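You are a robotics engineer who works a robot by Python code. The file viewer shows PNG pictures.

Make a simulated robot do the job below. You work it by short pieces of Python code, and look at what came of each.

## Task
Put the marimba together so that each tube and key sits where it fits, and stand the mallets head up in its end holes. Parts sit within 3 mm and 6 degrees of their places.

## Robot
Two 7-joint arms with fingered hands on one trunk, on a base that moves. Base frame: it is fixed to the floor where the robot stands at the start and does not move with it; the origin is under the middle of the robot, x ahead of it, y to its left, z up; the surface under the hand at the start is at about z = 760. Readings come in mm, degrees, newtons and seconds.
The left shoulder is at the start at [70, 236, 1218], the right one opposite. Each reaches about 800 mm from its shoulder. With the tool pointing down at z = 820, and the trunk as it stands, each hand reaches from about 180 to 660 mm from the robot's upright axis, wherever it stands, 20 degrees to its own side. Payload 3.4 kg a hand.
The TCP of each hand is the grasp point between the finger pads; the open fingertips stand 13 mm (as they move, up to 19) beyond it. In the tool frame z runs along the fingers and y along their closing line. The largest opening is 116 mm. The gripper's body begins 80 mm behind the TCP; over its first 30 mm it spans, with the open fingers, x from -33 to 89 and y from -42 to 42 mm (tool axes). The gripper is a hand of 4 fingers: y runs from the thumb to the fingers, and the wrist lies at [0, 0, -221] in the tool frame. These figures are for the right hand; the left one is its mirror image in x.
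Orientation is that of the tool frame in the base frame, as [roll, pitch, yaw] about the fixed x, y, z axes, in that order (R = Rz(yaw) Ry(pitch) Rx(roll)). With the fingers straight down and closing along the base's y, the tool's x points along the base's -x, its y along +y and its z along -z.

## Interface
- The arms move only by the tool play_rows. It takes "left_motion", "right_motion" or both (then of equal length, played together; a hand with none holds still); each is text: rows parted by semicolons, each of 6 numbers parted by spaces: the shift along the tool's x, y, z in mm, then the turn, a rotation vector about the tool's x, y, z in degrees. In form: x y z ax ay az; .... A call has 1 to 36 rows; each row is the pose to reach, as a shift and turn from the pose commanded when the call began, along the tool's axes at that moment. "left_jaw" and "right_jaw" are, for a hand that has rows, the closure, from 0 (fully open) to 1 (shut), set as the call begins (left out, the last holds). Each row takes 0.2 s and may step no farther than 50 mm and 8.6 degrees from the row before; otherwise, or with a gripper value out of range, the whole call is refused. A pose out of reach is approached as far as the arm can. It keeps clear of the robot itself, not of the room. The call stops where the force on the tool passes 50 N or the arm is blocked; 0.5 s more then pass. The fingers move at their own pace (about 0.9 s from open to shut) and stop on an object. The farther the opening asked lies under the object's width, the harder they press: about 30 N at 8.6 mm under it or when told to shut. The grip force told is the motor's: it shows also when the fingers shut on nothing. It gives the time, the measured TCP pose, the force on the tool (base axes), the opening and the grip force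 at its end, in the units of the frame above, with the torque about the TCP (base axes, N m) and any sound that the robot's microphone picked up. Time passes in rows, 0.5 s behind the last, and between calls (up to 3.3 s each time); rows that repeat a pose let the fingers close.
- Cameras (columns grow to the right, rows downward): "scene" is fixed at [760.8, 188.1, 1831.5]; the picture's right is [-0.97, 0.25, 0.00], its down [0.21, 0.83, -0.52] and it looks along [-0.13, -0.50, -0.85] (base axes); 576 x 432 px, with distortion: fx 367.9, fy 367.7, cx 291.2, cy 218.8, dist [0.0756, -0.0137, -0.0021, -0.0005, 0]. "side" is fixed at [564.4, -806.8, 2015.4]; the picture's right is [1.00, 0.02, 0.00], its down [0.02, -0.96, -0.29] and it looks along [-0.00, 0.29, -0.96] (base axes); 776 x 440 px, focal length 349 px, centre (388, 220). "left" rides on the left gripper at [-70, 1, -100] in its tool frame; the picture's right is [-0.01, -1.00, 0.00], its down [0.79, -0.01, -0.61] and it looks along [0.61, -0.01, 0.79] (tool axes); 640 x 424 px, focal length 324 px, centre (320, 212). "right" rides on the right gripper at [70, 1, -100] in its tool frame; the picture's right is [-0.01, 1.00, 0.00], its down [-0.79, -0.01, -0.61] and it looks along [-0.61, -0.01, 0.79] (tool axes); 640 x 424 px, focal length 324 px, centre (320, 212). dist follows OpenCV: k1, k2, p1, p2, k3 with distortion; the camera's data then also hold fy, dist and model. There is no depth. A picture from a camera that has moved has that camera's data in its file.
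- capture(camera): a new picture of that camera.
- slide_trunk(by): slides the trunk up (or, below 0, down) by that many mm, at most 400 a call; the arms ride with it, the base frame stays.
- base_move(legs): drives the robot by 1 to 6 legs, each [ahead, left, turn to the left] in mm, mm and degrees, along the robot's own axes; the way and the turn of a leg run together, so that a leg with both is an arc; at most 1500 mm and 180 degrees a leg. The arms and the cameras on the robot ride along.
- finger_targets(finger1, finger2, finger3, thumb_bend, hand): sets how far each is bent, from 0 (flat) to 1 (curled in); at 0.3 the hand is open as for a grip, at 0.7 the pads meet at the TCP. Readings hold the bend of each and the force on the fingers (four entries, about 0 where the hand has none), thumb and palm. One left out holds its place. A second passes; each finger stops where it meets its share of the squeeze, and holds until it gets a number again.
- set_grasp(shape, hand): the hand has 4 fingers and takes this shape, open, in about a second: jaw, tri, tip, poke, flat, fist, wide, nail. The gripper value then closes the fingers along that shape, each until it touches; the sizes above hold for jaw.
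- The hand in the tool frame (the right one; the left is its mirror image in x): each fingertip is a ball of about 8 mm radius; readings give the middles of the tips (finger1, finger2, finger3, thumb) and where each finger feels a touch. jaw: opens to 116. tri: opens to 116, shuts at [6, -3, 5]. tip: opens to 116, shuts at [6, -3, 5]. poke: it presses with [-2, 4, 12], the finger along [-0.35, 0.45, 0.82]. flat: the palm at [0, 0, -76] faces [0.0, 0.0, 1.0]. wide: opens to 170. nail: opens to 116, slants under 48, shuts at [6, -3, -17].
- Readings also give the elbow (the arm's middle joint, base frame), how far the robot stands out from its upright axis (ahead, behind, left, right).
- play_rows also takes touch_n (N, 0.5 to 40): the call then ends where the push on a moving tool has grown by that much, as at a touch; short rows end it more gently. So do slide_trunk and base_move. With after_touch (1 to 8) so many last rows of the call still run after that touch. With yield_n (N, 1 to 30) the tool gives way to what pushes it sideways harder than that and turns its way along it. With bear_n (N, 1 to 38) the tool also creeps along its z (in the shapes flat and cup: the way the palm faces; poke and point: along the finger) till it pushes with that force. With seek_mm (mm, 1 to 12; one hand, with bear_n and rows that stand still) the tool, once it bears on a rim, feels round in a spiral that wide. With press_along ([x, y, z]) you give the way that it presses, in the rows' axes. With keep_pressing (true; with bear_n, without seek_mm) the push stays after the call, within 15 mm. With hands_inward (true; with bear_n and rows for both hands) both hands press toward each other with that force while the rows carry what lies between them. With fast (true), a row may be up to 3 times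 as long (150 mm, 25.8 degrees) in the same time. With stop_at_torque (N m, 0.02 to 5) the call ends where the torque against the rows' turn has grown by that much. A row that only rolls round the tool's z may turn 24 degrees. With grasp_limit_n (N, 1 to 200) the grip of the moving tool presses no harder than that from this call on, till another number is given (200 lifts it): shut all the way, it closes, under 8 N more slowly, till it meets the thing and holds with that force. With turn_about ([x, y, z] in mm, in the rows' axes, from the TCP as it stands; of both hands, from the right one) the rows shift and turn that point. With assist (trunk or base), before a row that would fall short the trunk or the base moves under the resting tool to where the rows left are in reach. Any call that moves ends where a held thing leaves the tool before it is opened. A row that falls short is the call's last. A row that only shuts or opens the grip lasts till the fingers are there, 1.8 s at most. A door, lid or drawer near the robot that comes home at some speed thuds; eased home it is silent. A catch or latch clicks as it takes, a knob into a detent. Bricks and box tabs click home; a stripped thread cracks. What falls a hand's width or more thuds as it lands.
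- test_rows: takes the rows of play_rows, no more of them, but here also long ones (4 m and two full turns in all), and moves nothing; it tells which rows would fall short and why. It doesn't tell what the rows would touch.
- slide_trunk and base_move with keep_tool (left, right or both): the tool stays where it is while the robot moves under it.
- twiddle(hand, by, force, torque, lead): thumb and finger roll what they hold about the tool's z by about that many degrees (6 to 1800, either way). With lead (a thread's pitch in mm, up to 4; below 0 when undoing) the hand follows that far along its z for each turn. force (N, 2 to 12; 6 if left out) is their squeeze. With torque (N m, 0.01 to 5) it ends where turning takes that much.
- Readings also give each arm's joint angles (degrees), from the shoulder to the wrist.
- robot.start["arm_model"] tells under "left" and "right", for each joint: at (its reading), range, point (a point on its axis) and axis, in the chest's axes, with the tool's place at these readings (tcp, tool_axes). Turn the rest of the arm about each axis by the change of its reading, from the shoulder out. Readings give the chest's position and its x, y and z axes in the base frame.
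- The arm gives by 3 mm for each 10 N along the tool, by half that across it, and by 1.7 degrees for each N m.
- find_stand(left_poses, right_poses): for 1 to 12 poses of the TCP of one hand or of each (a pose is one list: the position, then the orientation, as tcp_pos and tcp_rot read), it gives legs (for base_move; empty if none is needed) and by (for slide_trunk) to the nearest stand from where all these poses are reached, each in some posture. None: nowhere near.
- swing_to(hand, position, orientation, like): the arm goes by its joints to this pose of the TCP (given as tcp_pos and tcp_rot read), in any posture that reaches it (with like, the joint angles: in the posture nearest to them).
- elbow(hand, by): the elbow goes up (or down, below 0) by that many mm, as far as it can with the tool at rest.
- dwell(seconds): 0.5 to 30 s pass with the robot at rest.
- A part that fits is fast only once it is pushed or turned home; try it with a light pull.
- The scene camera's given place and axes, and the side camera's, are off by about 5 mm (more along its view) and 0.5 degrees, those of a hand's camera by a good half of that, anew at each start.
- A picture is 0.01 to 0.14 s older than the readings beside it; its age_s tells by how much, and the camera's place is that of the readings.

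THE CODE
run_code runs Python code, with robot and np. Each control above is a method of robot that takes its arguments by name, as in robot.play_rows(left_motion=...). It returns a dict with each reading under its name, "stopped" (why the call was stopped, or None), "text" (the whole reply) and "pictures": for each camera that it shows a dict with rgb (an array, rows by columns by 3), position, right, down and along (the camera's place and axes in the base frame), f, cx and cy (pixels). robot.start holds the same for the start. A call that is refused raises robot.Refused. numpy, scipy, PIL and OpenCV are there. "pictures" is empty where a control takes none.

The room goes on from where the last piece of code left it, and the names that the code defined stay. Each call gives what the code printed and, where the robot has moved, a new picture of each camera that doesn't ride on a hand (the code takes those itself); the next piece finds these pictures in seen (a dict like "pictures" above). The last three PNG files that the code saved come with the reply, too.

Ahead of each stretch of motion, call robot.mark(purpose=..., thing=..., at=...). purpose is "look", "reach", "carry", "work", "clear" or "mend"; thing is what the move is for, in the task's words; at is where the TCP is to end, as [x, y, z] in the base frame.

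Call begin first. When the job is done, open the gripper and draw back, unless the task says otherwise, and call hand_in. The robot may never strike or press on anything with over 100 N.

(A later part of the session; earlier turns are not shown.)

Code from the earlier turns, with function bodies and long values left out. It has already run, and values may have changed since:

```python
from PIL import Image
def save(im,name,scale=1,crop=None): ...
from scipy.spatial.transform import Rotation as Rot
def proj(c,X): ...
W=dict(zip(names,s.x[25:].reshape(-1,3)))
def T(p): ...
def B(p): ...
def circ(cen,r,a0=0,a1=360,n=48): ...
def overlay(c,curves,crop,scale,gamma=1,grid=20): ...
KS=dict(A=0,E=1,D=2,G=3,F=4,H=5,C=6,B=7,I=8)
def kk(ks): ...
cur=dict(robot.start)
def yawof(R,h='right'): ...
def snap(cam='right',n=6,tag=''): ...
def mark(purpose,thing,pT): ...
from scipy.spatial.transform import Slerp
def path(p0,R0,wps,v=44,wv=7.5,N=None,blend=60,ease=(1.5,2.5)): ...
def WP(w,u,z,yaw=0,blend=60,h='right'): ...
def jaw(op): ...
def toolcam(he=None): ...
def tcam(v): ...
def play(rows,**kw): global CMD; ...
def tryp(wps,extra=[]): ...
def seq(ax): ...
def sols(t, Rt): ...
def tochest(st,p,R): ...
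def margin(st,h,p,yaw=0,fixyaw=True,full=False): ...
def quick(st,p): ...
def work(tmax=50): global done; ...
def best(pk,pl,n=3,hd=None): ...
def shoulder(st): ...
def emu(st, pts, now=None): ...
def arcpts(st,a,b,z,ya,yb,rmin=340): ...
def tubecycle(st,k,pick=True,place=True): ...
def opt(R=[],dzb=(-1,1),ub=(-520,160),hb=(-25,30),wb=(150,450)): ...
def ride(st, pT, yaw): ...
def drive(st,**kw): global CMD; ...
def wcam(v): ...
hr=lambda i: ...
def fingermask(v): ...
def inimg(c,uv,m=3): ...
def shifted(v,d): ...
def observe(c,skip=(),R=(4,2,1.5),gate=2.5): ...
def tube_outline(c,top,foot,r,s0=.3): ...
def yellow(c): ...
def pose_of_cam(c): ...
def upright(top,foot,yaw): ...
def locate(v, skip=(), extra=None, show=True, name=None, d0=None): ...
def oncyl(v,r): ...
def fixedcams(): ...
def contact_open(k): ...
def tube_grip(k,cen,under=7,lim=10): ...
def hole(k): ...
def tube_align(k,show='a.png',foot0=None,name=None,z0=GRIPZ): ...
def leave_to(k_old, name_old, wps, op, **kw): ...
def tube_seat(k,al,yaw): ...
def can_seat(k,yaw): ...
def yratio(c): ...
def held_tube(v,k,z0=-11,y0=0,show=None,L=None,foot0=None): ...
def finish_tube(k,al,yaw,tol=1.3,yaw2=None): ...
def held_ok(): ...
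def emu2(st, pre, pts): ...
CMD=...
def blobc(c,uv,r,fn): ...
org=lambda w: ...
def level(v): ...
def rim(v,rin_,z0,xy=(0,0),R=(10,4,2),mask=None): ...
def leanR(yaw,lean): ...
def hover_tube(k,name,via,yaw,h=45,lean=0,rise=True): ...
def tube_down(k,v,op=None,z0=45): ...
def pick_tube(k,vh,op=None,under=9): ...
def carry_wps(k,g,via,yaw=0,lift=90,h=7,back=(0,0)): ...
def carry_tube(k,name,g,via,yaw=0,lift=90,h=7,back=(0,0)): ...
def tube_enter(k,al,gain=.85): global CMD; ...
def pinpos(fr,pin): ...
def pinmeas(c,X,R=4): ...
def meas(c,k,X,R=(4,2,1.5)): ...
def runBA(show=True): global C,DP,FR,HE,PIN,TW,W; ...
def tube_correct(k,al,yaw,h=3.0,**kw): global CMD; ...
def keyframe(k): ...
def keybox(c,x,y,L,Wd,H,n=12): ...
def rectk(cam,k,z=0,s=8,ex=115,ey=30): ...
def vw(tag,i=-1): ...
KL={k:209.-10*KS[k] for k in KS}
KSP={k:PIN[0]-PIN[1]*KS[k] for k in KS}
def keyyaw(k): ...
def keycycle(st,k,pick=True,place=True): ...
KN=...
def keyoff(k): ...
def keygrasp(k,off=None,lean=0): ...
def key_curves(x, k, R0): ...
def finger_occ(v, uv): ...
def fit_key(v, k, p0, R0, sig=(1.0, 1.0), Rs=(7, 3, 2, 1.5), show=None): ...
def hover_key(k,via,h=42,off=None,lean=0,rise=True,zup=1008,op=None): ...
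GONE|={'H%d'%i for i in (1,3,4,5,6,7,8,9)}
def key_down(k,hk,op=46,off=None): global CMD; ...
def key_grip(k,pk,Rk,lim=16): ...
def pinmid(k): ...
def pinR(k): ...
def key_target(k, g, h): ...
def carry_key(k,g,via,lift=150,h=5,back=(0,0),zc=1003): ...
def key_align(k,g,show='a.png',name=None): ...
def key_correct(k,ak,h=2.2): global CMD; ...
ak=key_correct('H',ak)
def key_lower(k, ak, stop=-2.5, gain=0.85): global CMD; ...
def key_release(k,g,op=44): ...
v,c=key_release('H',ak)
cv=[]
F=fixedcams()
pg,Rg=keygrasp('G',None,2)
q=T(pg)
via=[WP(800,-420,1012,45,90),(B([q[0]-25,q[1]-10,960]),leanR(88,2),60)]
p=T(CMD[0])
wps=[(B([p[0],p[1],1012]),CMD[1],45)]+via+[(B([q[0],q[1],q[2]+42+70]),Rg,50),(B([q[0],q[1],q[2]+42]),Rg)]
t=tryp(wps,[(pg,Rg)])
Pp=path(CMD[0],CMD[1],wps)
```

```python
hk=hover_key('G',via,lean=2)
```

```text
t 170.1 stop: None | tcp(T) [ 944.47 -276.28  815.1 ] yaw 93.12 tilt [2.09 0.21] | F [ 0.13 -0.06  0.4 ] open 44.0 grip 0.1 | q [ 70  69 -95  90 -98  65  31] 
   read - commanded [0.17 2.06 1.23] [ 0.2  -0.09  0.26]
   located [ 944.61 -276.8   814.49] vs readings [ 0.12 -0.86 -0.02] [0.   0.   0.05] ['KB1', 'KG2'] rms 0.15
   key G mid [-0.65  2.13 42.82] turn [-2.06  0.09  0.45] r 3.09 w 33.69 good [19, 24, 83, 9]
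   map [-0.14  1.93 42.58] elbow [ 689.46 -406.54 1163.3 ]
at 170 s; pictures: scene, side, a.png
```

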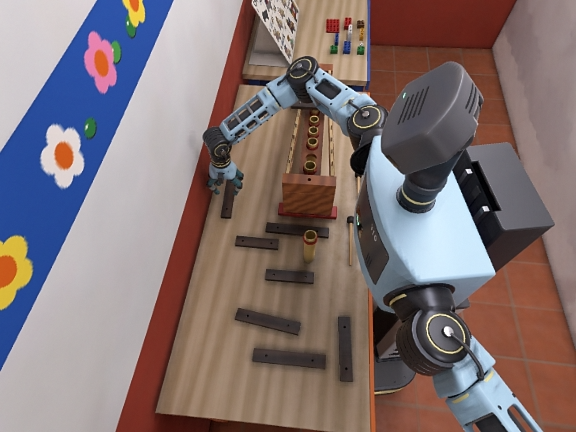

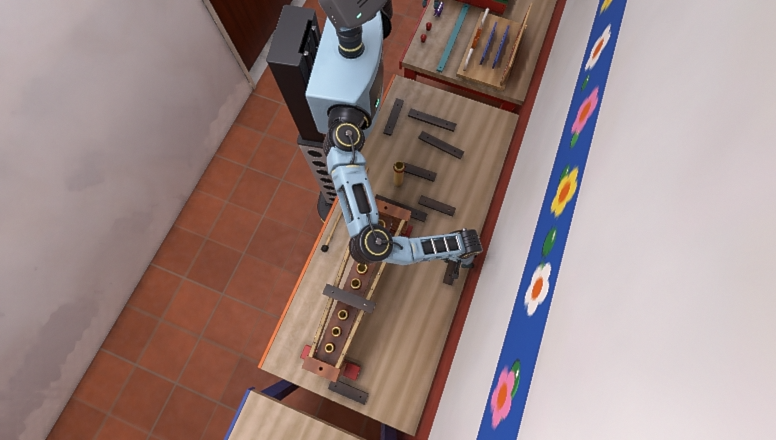

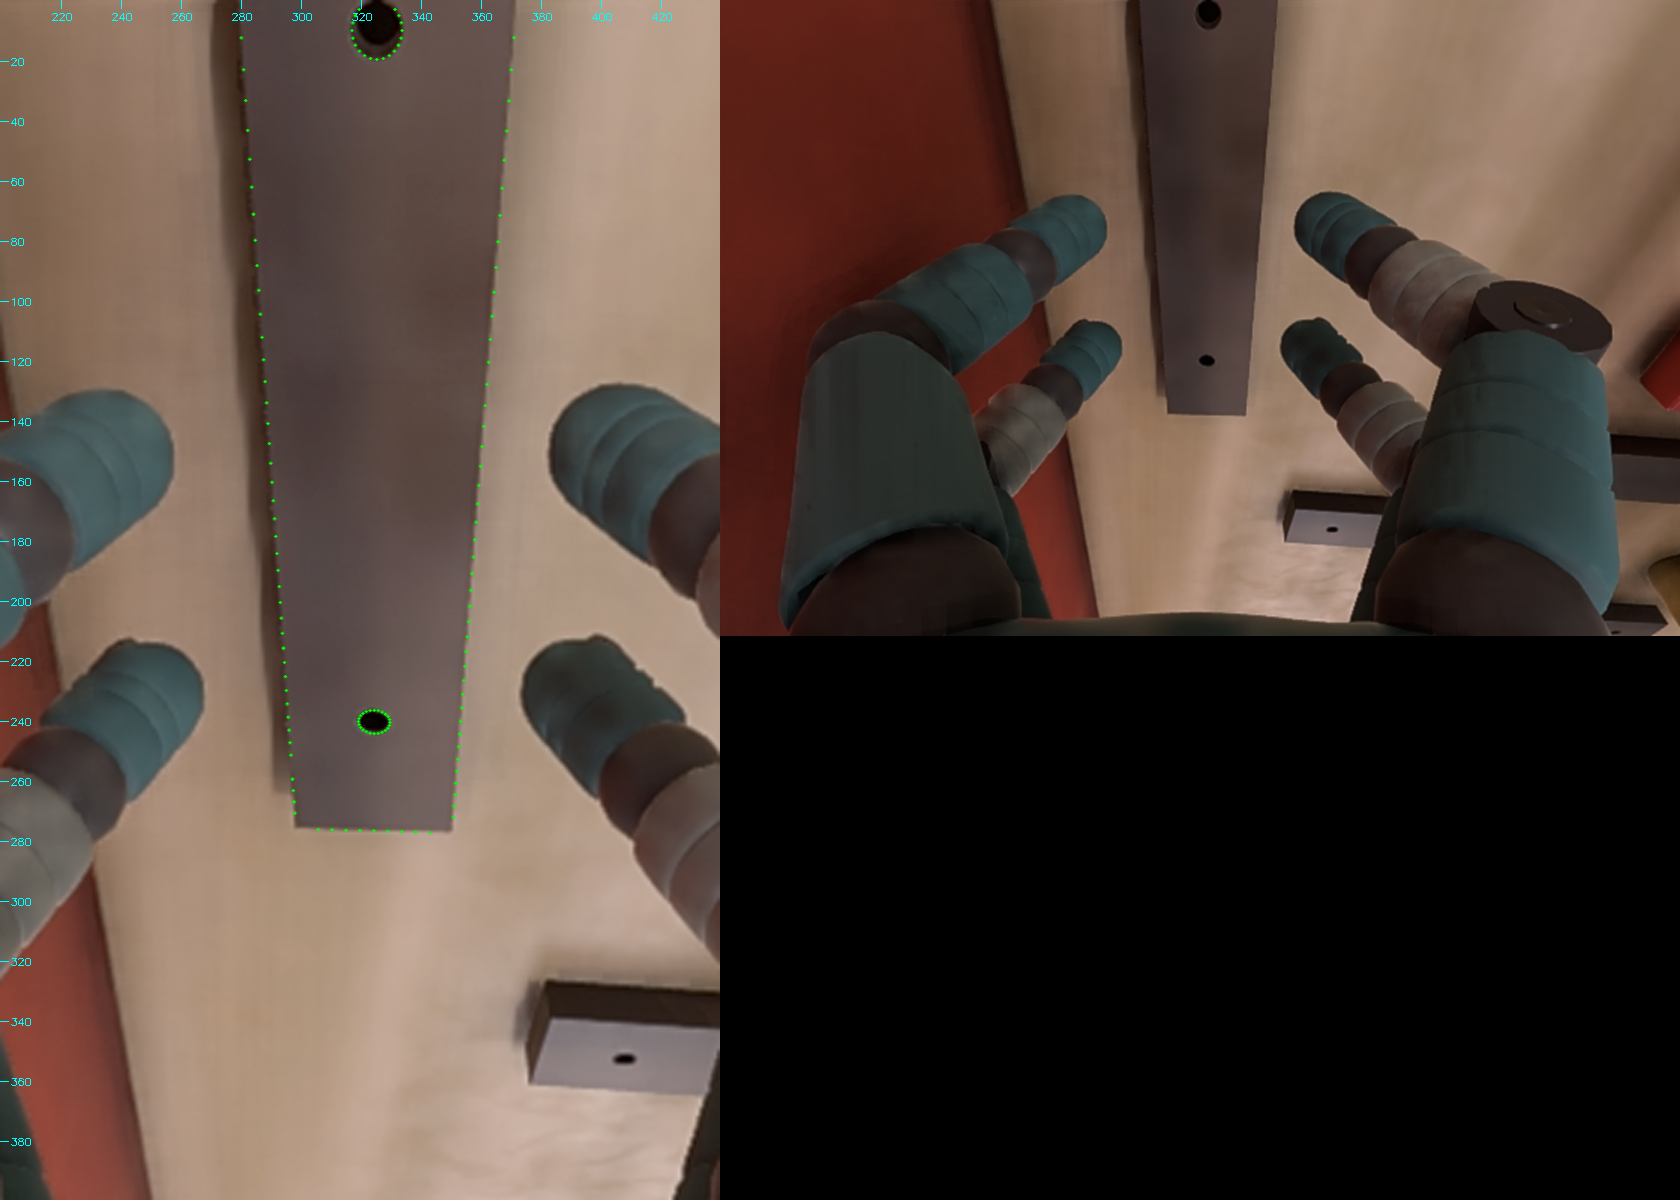

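```python
hk['lean']=Rot.from_rotvec(B([0,-np.radians(2),0])).as_matrix()
v,pk,Rk=key_down('G',hk,op=44)
```

```text
t 173.0 stop: stopped in row 11 (right hand): the force on the tool changed by as much as was asked; the commanded pose now lies on the row's line, as far along as the tool got | tcp(T) [ 944.87 -277.09  773.3 ] yaw 92.72 tilt [1.8  0.09] | F [ 0.92 -1.69  3.6 ] open 44.2 grip 0.0 | q [ 66  66 -96  84 -99  60  30] 
   (wanted [ 944.07 -277.84  771.63] )
    ["stopped in row 11 (right hand): the force on the tool changed by as much as was asked; the commanded pose now lies on the row's line, as far along as the tool got"]
   key G mid [-1.38 -0.55  2.37] turn [-1.82  0.05  0.02] r 3.10 w 33.64 good [23, 23, 77, 9]
    [1.7, 1.5, 0.1, 0.0, 0.0, 0.1]
at 173 s; pictures: scene, side, a.png
```

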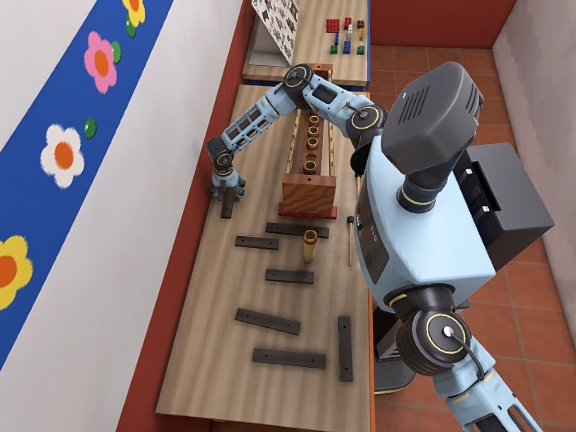

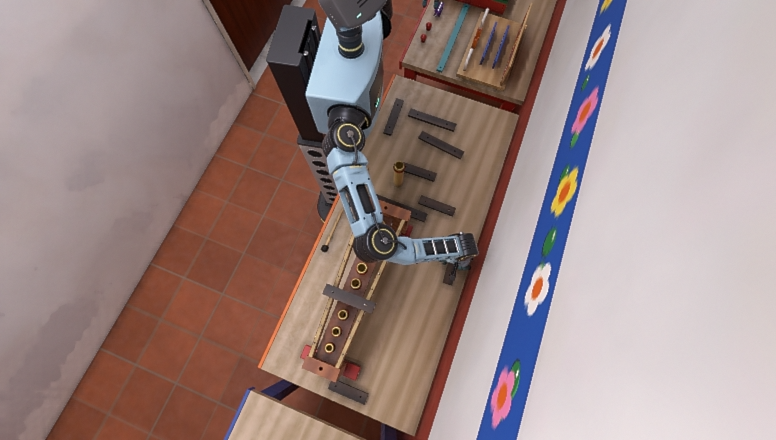

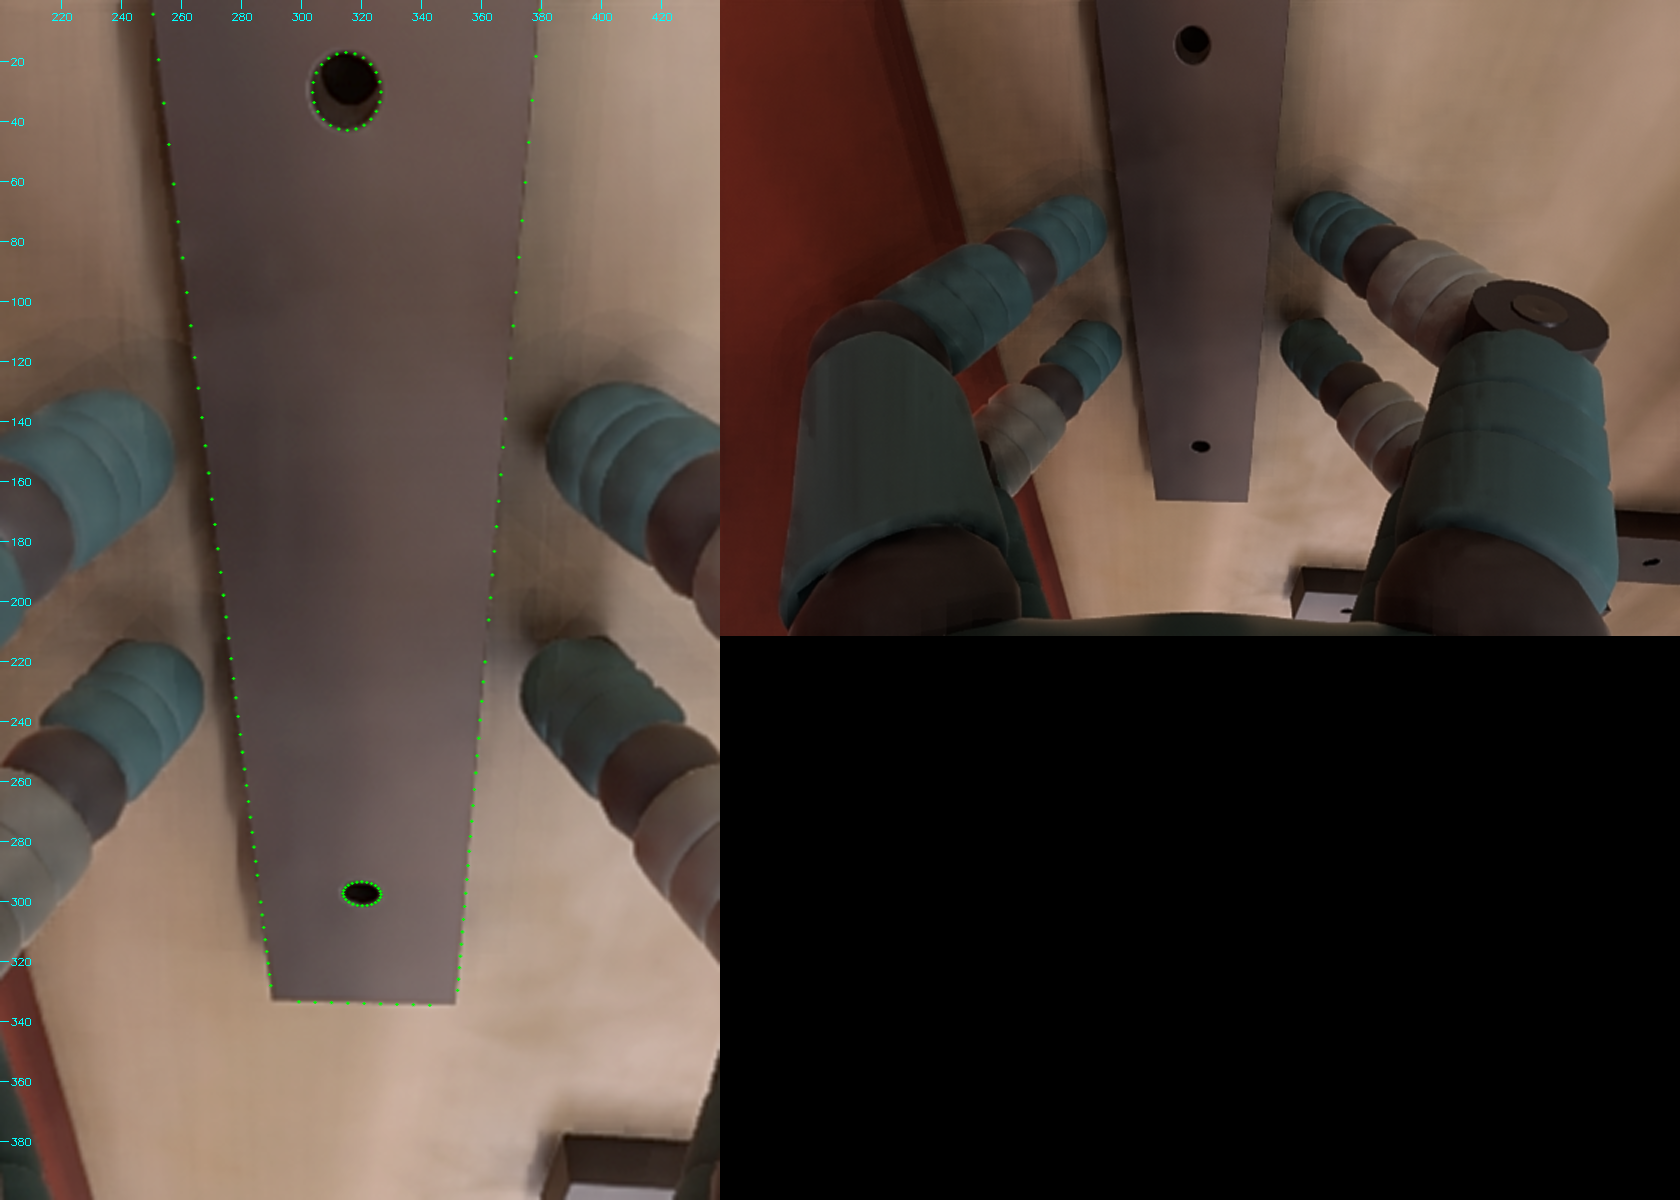

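```python
gk=key_grip('G',pk,Rk)
def keyclear(k,g,Pp,skiplast=5):
    out=[]
    t=np.linspace(-KL[k]/2,KL[k]/2,9); pts=np.array([[a,b,c] for a in t for b in(-17,17) for c in(0,10)])
    for p,R in Pp:
        X=T(p+(g['pk']+pts@g['Rk'].T)@R.T)
        lo=np.array([560,-775,700]); hi=np.array([770,-210,967]); d=np.linalg.norm(np.maximum(np.maximum(lo-X,X-hi),0),axis=1).min()
        dt=9999
        if 'T7' not in GONE: dt=np.hypot(np.maximum(np.hypot(X[:,0]-650,X[:,1]+62)-22,0),np.maximum(X[:,2]-916,0)).min()
        out.append(np.r_[T(p),yawof(R),1011-X[:,0].max(),d,dt,X[:,2].min()])
    return np.array(out).round(0)
def carry_plan(k,g,via,lift=150,h=5,back=(0,0),zc=1003):
    p=T(CMD[0]); pt,Rt=key_target(k,g,h); q=T(pt)
    wps=[(B([p[0]+back[0],p[1]+back[1],p[2]+lift]),CMD[1],70)]+via+[(B([q[0],q[1],zc]),Rt,22),(pt,Rt)]
    print(keyclear(k,g,path(CMD[0],CMD[1],wps,ease=(2.5,4))))
via=[WP(850,-350,1005,55,80)]
carry_plan('G',gk,via,lift=140,back=(-35,0))
```

```text
t 174.0 stop: None | tcp(T) [ 943.54 -278.42  774.4 ] yaw 92.62 tilt [1.89 0.19] | F [ 0.76 -0.05  0.1 ] open 33.6 grip 16.0 | q [ 66  66 -96  85 -99  59  31] 
   read - commanded [-1.33 -1.33  1.1 ] [ 0.1 -0.1 -0.1]
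    [13.3, 13.0, 13.0, 0.0, 13.4, 0.0] [[18.8, 21.0, 4.2], [-19.0, 22.2, 4.3], [-18.5, -23.0, 4.3], [17.5, -23.6, 3.2]] [[19.4, 16.8, 3.8], [-19.9, 15.6, 3.5], [-18.9, -17.4, 4.4], [18.2, -18.1, 3.2]]
   key G mid [-1.06 -0.42  1.27] turn [-1.8   0.29 -0.12] r 3.09 w 33.63 good [22, 23, 57, 9]
[[ 943. -277.  781.   93.   46.  153.  277.  770.]
 [ 937. -277.  806.   93.   53.  147.  272.  794.]
 [ 926. -277.  847.   93.   63.  137.  263.  835.]
 [ 914. -281.  887.   93.   75.  125.  254.  876.]
 [ 902. -290.  918.   89.   90.  115.  252.  906.]
 [ 892. -299.  938.   82.   89.   94.  257.  926.]
 [ 881. -312.  957.   75.   89.   72.  266.  945.]
 [ 869. -326.  973.   68.   92.   50.  276.  961.]
 [ 852. -340.  987.   60.   99.   26.  285.  975.]
 [ 832. -355.  996.   53.  111.   19.  292.  984.]
 [ 815. -366. 1001.   46.  121.   23.  300.  989.]
 [ 795. -377. 1004.   39.  135.   25.  307.  991.]
 [ 771. -389. 1004.   32.  154.   26.  312.  992.]
 [ 747. -401. 1004.   24.  174.   25.  319.  992.]
 [ 723. -413. 1004.   17.  197.   25.  327.  992.]
 [ 698. -425. 1003.   10.  220.   25.  336.  992.]
 [ 679. -434. 1003.    4.  240.   25.  343.  992.]
 [ 672. -438. 1000.   -0.  249.   22.  345.  989.]
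 [ 664. -441.  988.   -0.  256.   10.  346.  977.]
 [ 664. -441.  983.   -0.  257.    4.  345.  971.]]
at 174 s; pictures: scene, side, b.png
```

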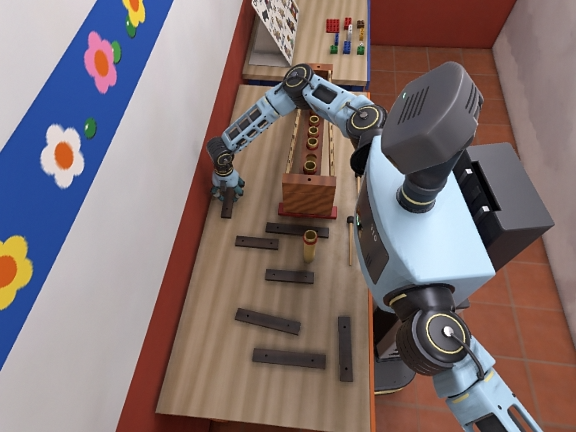

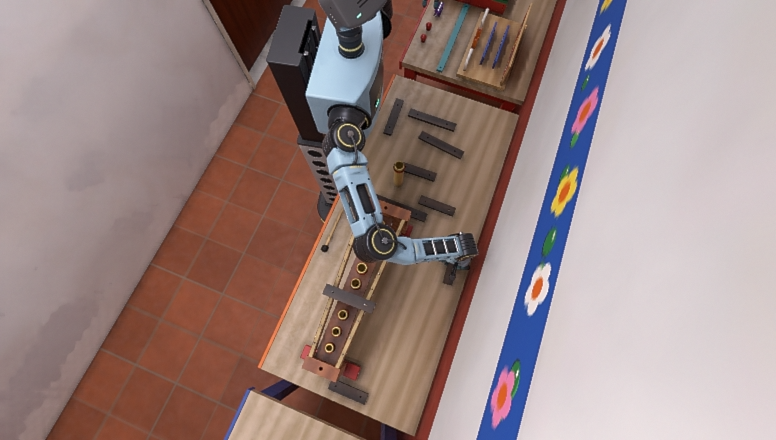

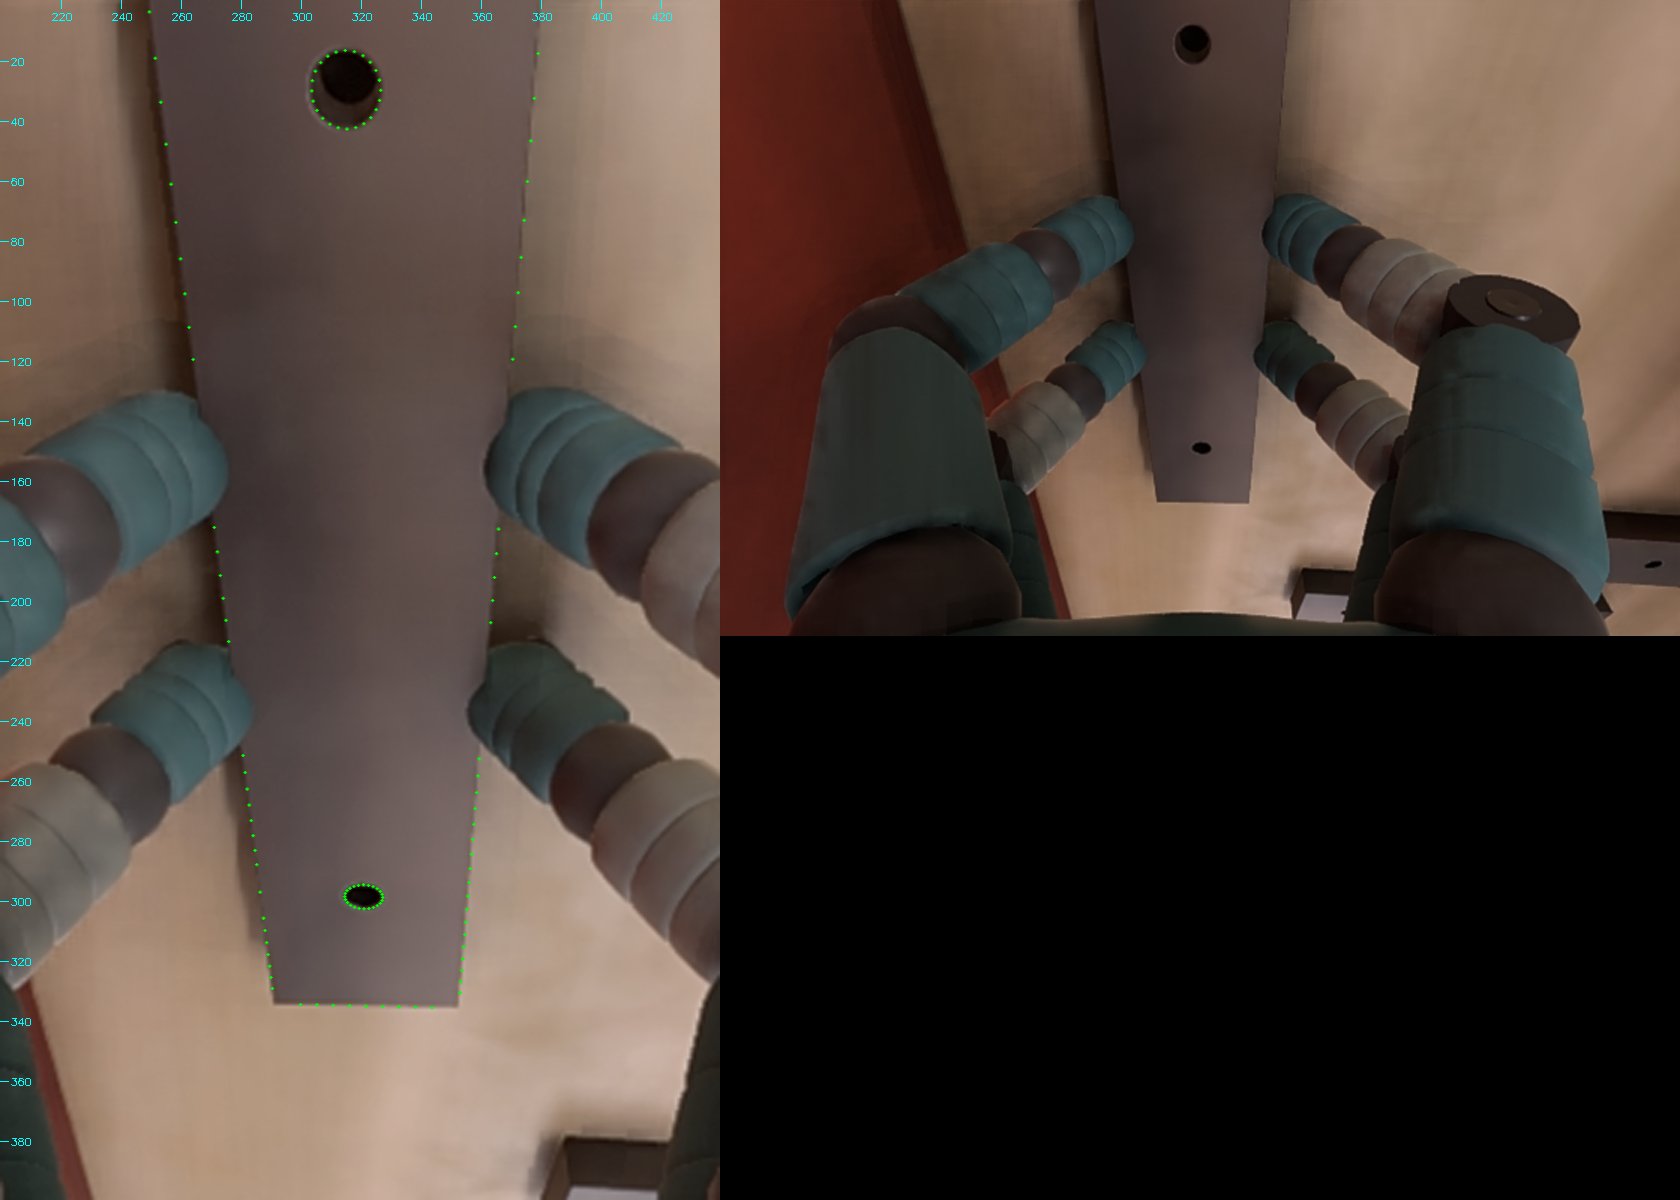

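```python
ak=carry_key('G',gk,via,lift=140,back=(-35,0))
```

```text
(20, 'every row is in reach')
t 179.2 stop: None | tcp(T) [ 661.17 -441.11  979.9 ] yaw -0.18 tilt [ 0.69 -1.9 ] | F [-0.57  0.11  0.7 ] open 33.7 grip 16.0 | q [ 86 146 -90 134 -91  85  90] 
   read - commanded [-2.6   0.38 -2.63] [-0.1  -0.41 -0.07]
   key G mid [-0.71 -0.52  0.57] turn [-1.73  0.72 -0.12] r 3.20 w 33.32 good [21, 8, 58, 8]
   located [ 660.72 -441.51  980.63] vs readings [-0.2  -0.69  0.49] [-0.03 -0.07  0.04] ['H2', 'PF1', 'PN3', 'PN5', 'PN6', 'PF7'] rms 0.10
   hole - pin tip: near [-3.39 -0.08  3.82] far [-3.39 -0.14  3.8 ] fingers [12.9, 13.0, 12.9, 0.0, 12.9, 0.0]
at 179 s; pictures: scene, side, a.png
```

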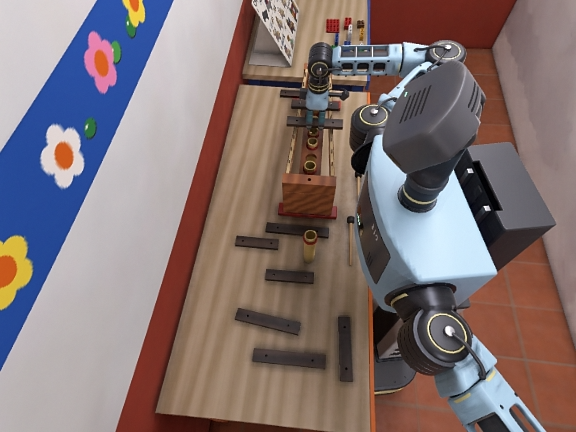

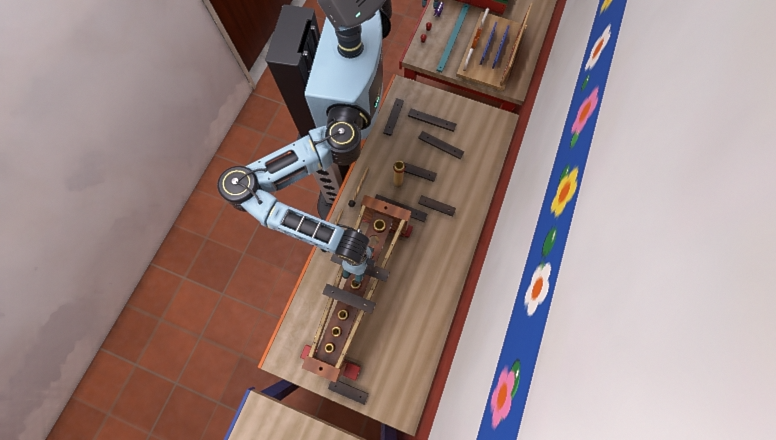

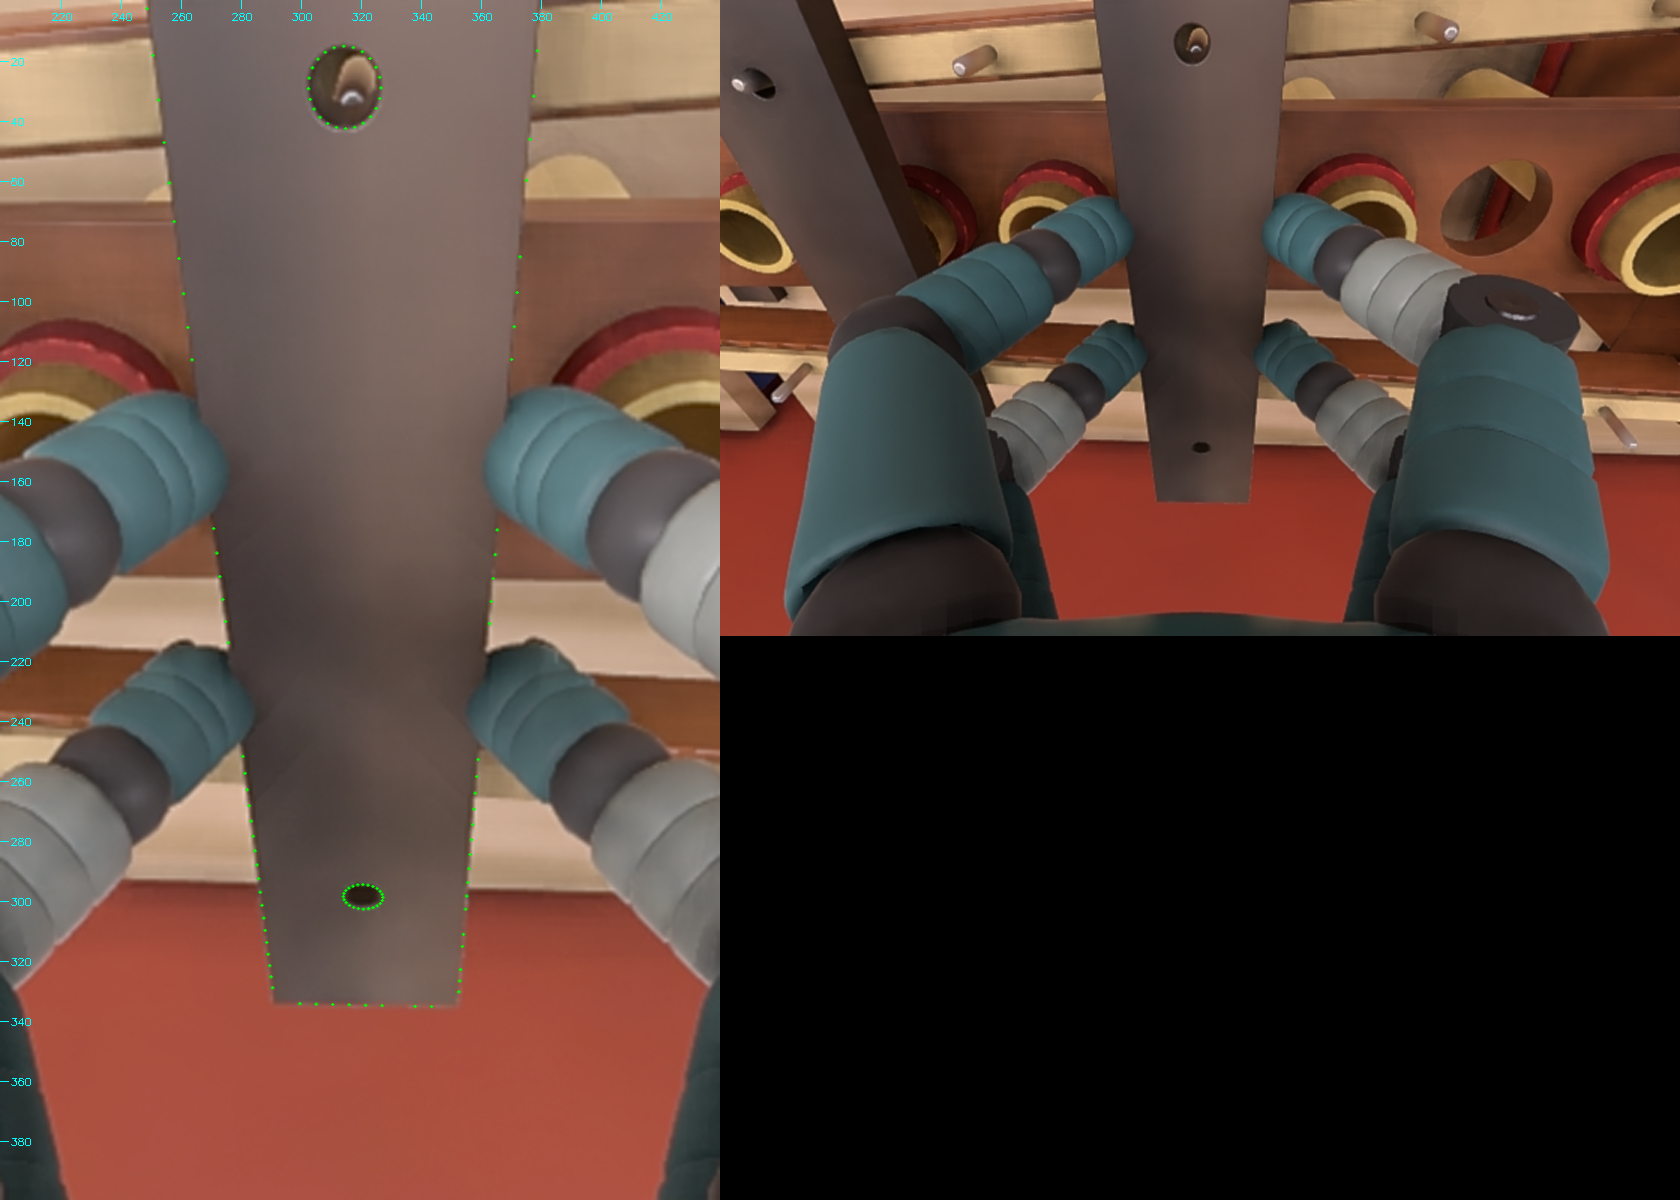

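```python
def key_align(k,g,show='a.png',name=None):
    g0=g.get('g0',g)
    v=snap(tag='K%s over pins'%k); pk,Rk,gd=fit_key(v,k,g0['pk'],g0['Rk'],sig=(.3,.12),Rs=(8,3,2,1.5),show=show)
    # has it moved in the picture?  If not, the fit made on the table is the better one
    tc=toolcam(); X=np.array([[sg*KSP[k]/2,0,0] for sg in(1,-1)]); duv=proj(tc,pk+X@Rk.T)-proj(tc,g0['pk']+X@g0['Rk'].T); print('   holes moved by px',duv.ravel())
    if np.abs(duv).max()<1.2:
        pk=.7*g0['pk']+.3*pk; Rk=Slerp([0,1],Rot.from_matrix([g0['Rk'],Rk]))(.3).as_matrix()
    i=KS[k]+1; p,R,c=locate(v,skip=['PN%d'%i,'PF%d'%i],name=name); e=[]
    for sg,nm in((1,'PN'),(-1,'PF')): e.append(T(p+R@(pk+Rk@[sg*KSP[k]/2,0,10])-W[nm+str(i)]))
    print('   hole - pin tip: near',e[0],'far',e[1],'fingers',cur['right_finger forces'])
    return dict(pk=pk,Rk=Rk,good=gd,p=p,R=R,e=np.array(e),v=v,g0=g0,c=c)
ak=key_align('G',gk)
ak=key_correct('G',ak,h=2.6)
```

```text
key G mid [-0.72 -0.52  0.59] turn [-1.74  0.71 -0.13] r 3.20 w 33.33 good [21, 8, 57, 8]
   holes moved by px [-0.48 -0.74 -0.19  0.  ]
   located [ 660.72 -441.51  980.63] vs readings [-0.2  -0.69  0.49] [-0.03 -0.07  0.03] ['H2', 'PF1', 'PN3', 'PN5', 'PN6', 'PF7'] rms 0.10
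   hole - pin tip: near [-3.08 -0.02  3.02] far [-3.09 -0.08  3.61] fingers [12.9, 13.0, 12.9, 0.0, 12.9, 0.0]
t 179.9 stop: None | tcp(T) [ 664.03 -440.2   980.6 ] yaw -0.18 tilt [ 0.69 -1.9 ] | F [ 0.01 -0.32 -0.3 ] open 33.7 grip 15.8 | q [ 88 146 -91 134 -92  87  90] 
   read - commanded [0.16 1.28 0.68] [-0.12 -0.28 -0.08]
   key G mid [-0.67 -0.51  0.46] turn [-1.72  0.77 -0.11] r 3.21 w 33.29 good [24, 9, 61, 8]
   holes moved by px [-0.44 -0.82 -0.2   0.05]
   located [ 664.01 -441.71  980.05] vs readings [ 0.19 -0.12  0.09] [-0.01  0.01  0.01] ['H2', 'PF1', 'PN3', 'PN5', 'PF7'] rms 0.12
   hole - pin tip: near [ 0.18 -0.17  2.54] far [ 0.18 -0.33  3.  ] fingers [13.1, 12.9, 13.0, 0.0, 13.1, 0.0]
at 180 s; pictures: scene, side, a.png
```

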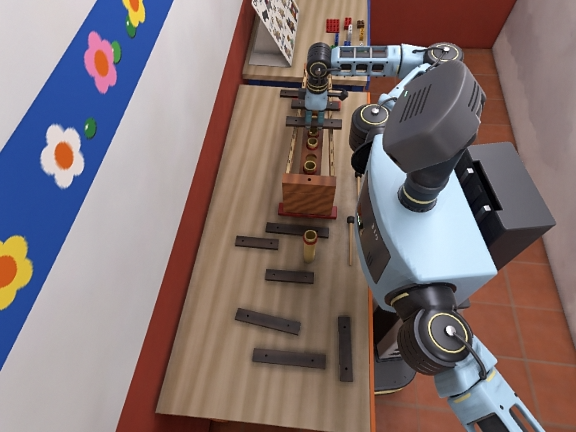

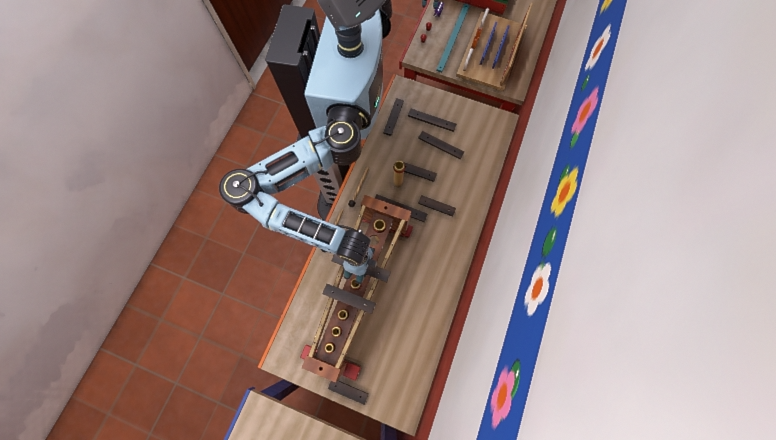

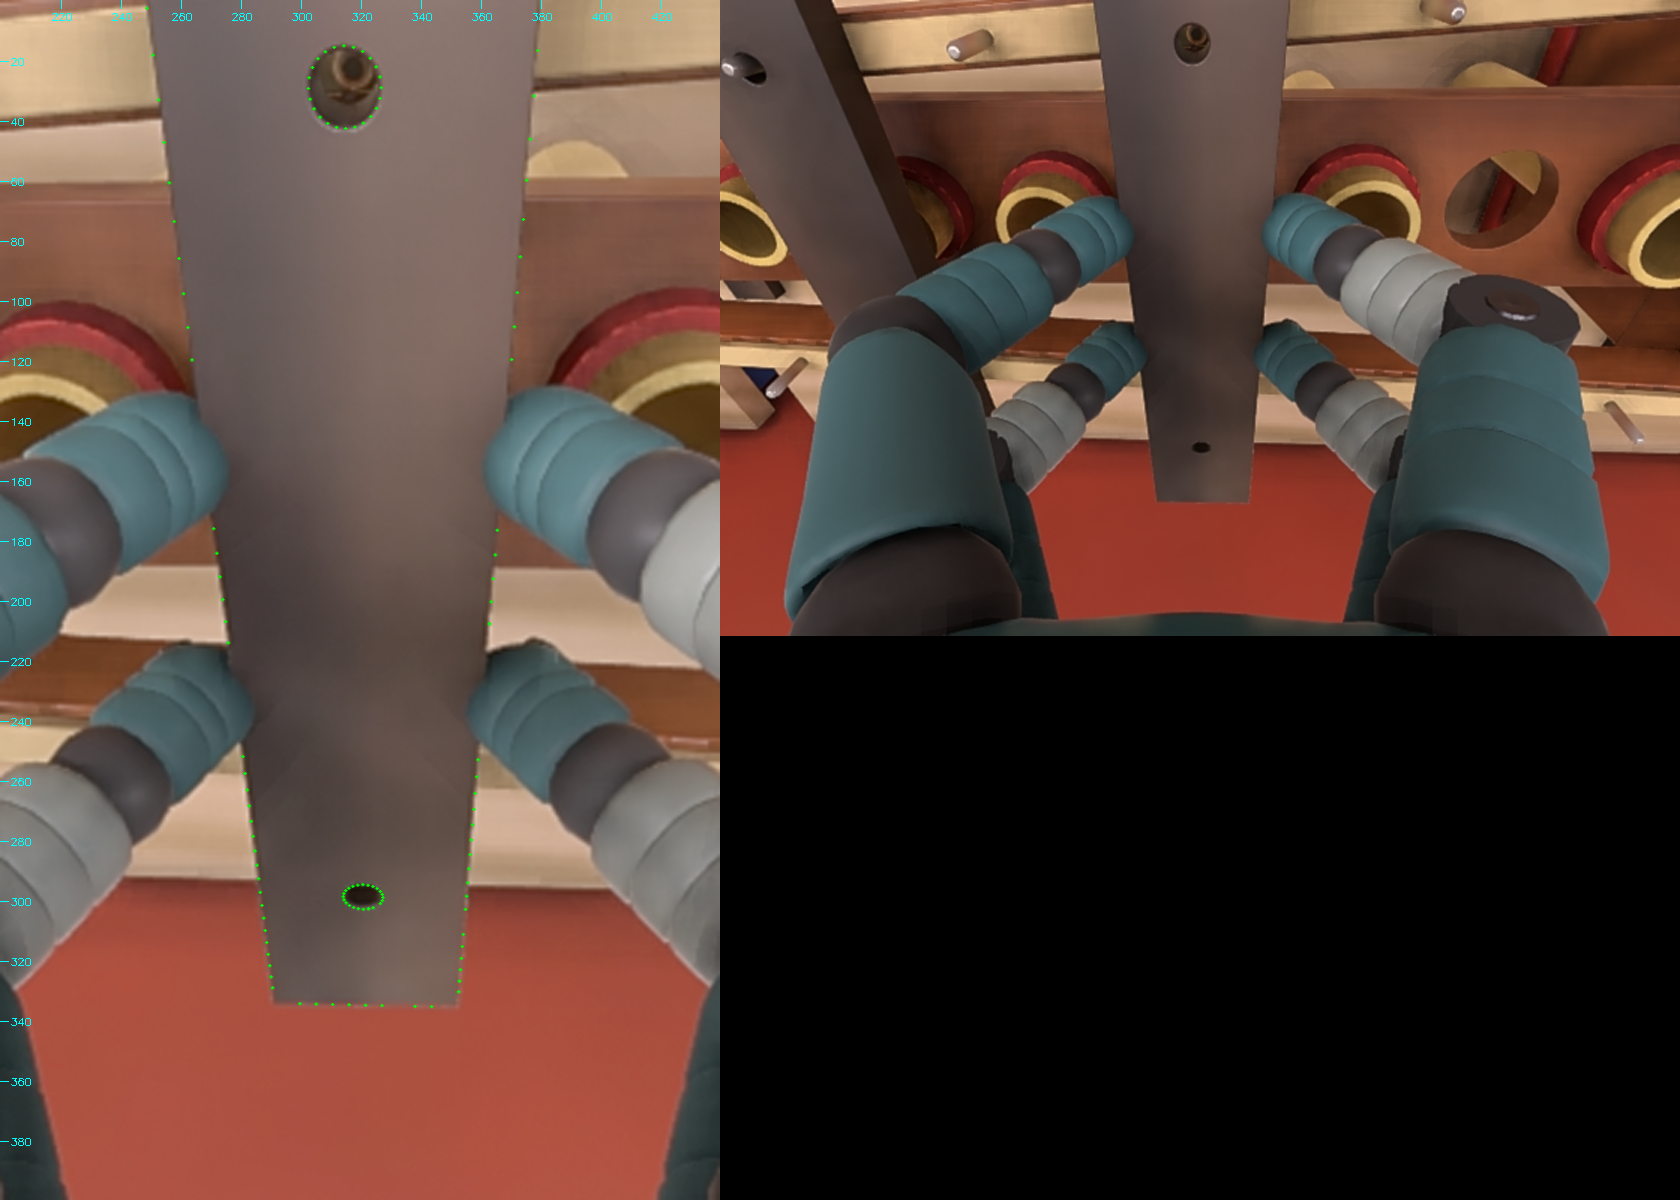

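```python
e=key_lower('G',ak,stop=-1)
```

```text
t 182.0 stop: stopped in row 7 (right hand): the force on the tool changed by as much as was asked; the commanded pose now lies on the row's line, as far along as the tool got | tcp(T) [ 663.83 -441.43  964.4 ] yaw -0.18 tilt [ 0.29 -1.8 ] | F [ 0.26 -0.12  1.3 ] open 33.7 grip 16.1 | q [ 87 145 -94 134 -94  84  90] 
   (wanted [ 663.89 -441.52  957.28] )
    ["stopped in row 7 (right hand): the force on the tool changed by as much as was asked; the commanded pose now lies on the row's line, as far along as the tool got"]
   key G mid [-0.81 -0.51  0.88] turn [-0.78  0.52 -0.18] r 3.29 w 33.52 good [24, 14, 54, 8]
   located [ 663.9  -442.02  963.21] vs readings [-0.15  0.01 -0.34] [-0.11  0.    0.  ] ['H2', 'PN3', 'PN5', 'PF7'] rms 0.07
   hole - pin tip [ -0.15  -0.79 -13.65] [ -0.16  -0.83 -14.19] moment [0.02, 0.02, -0.01]
at 182 s; pictures: scene, side, a.png
```

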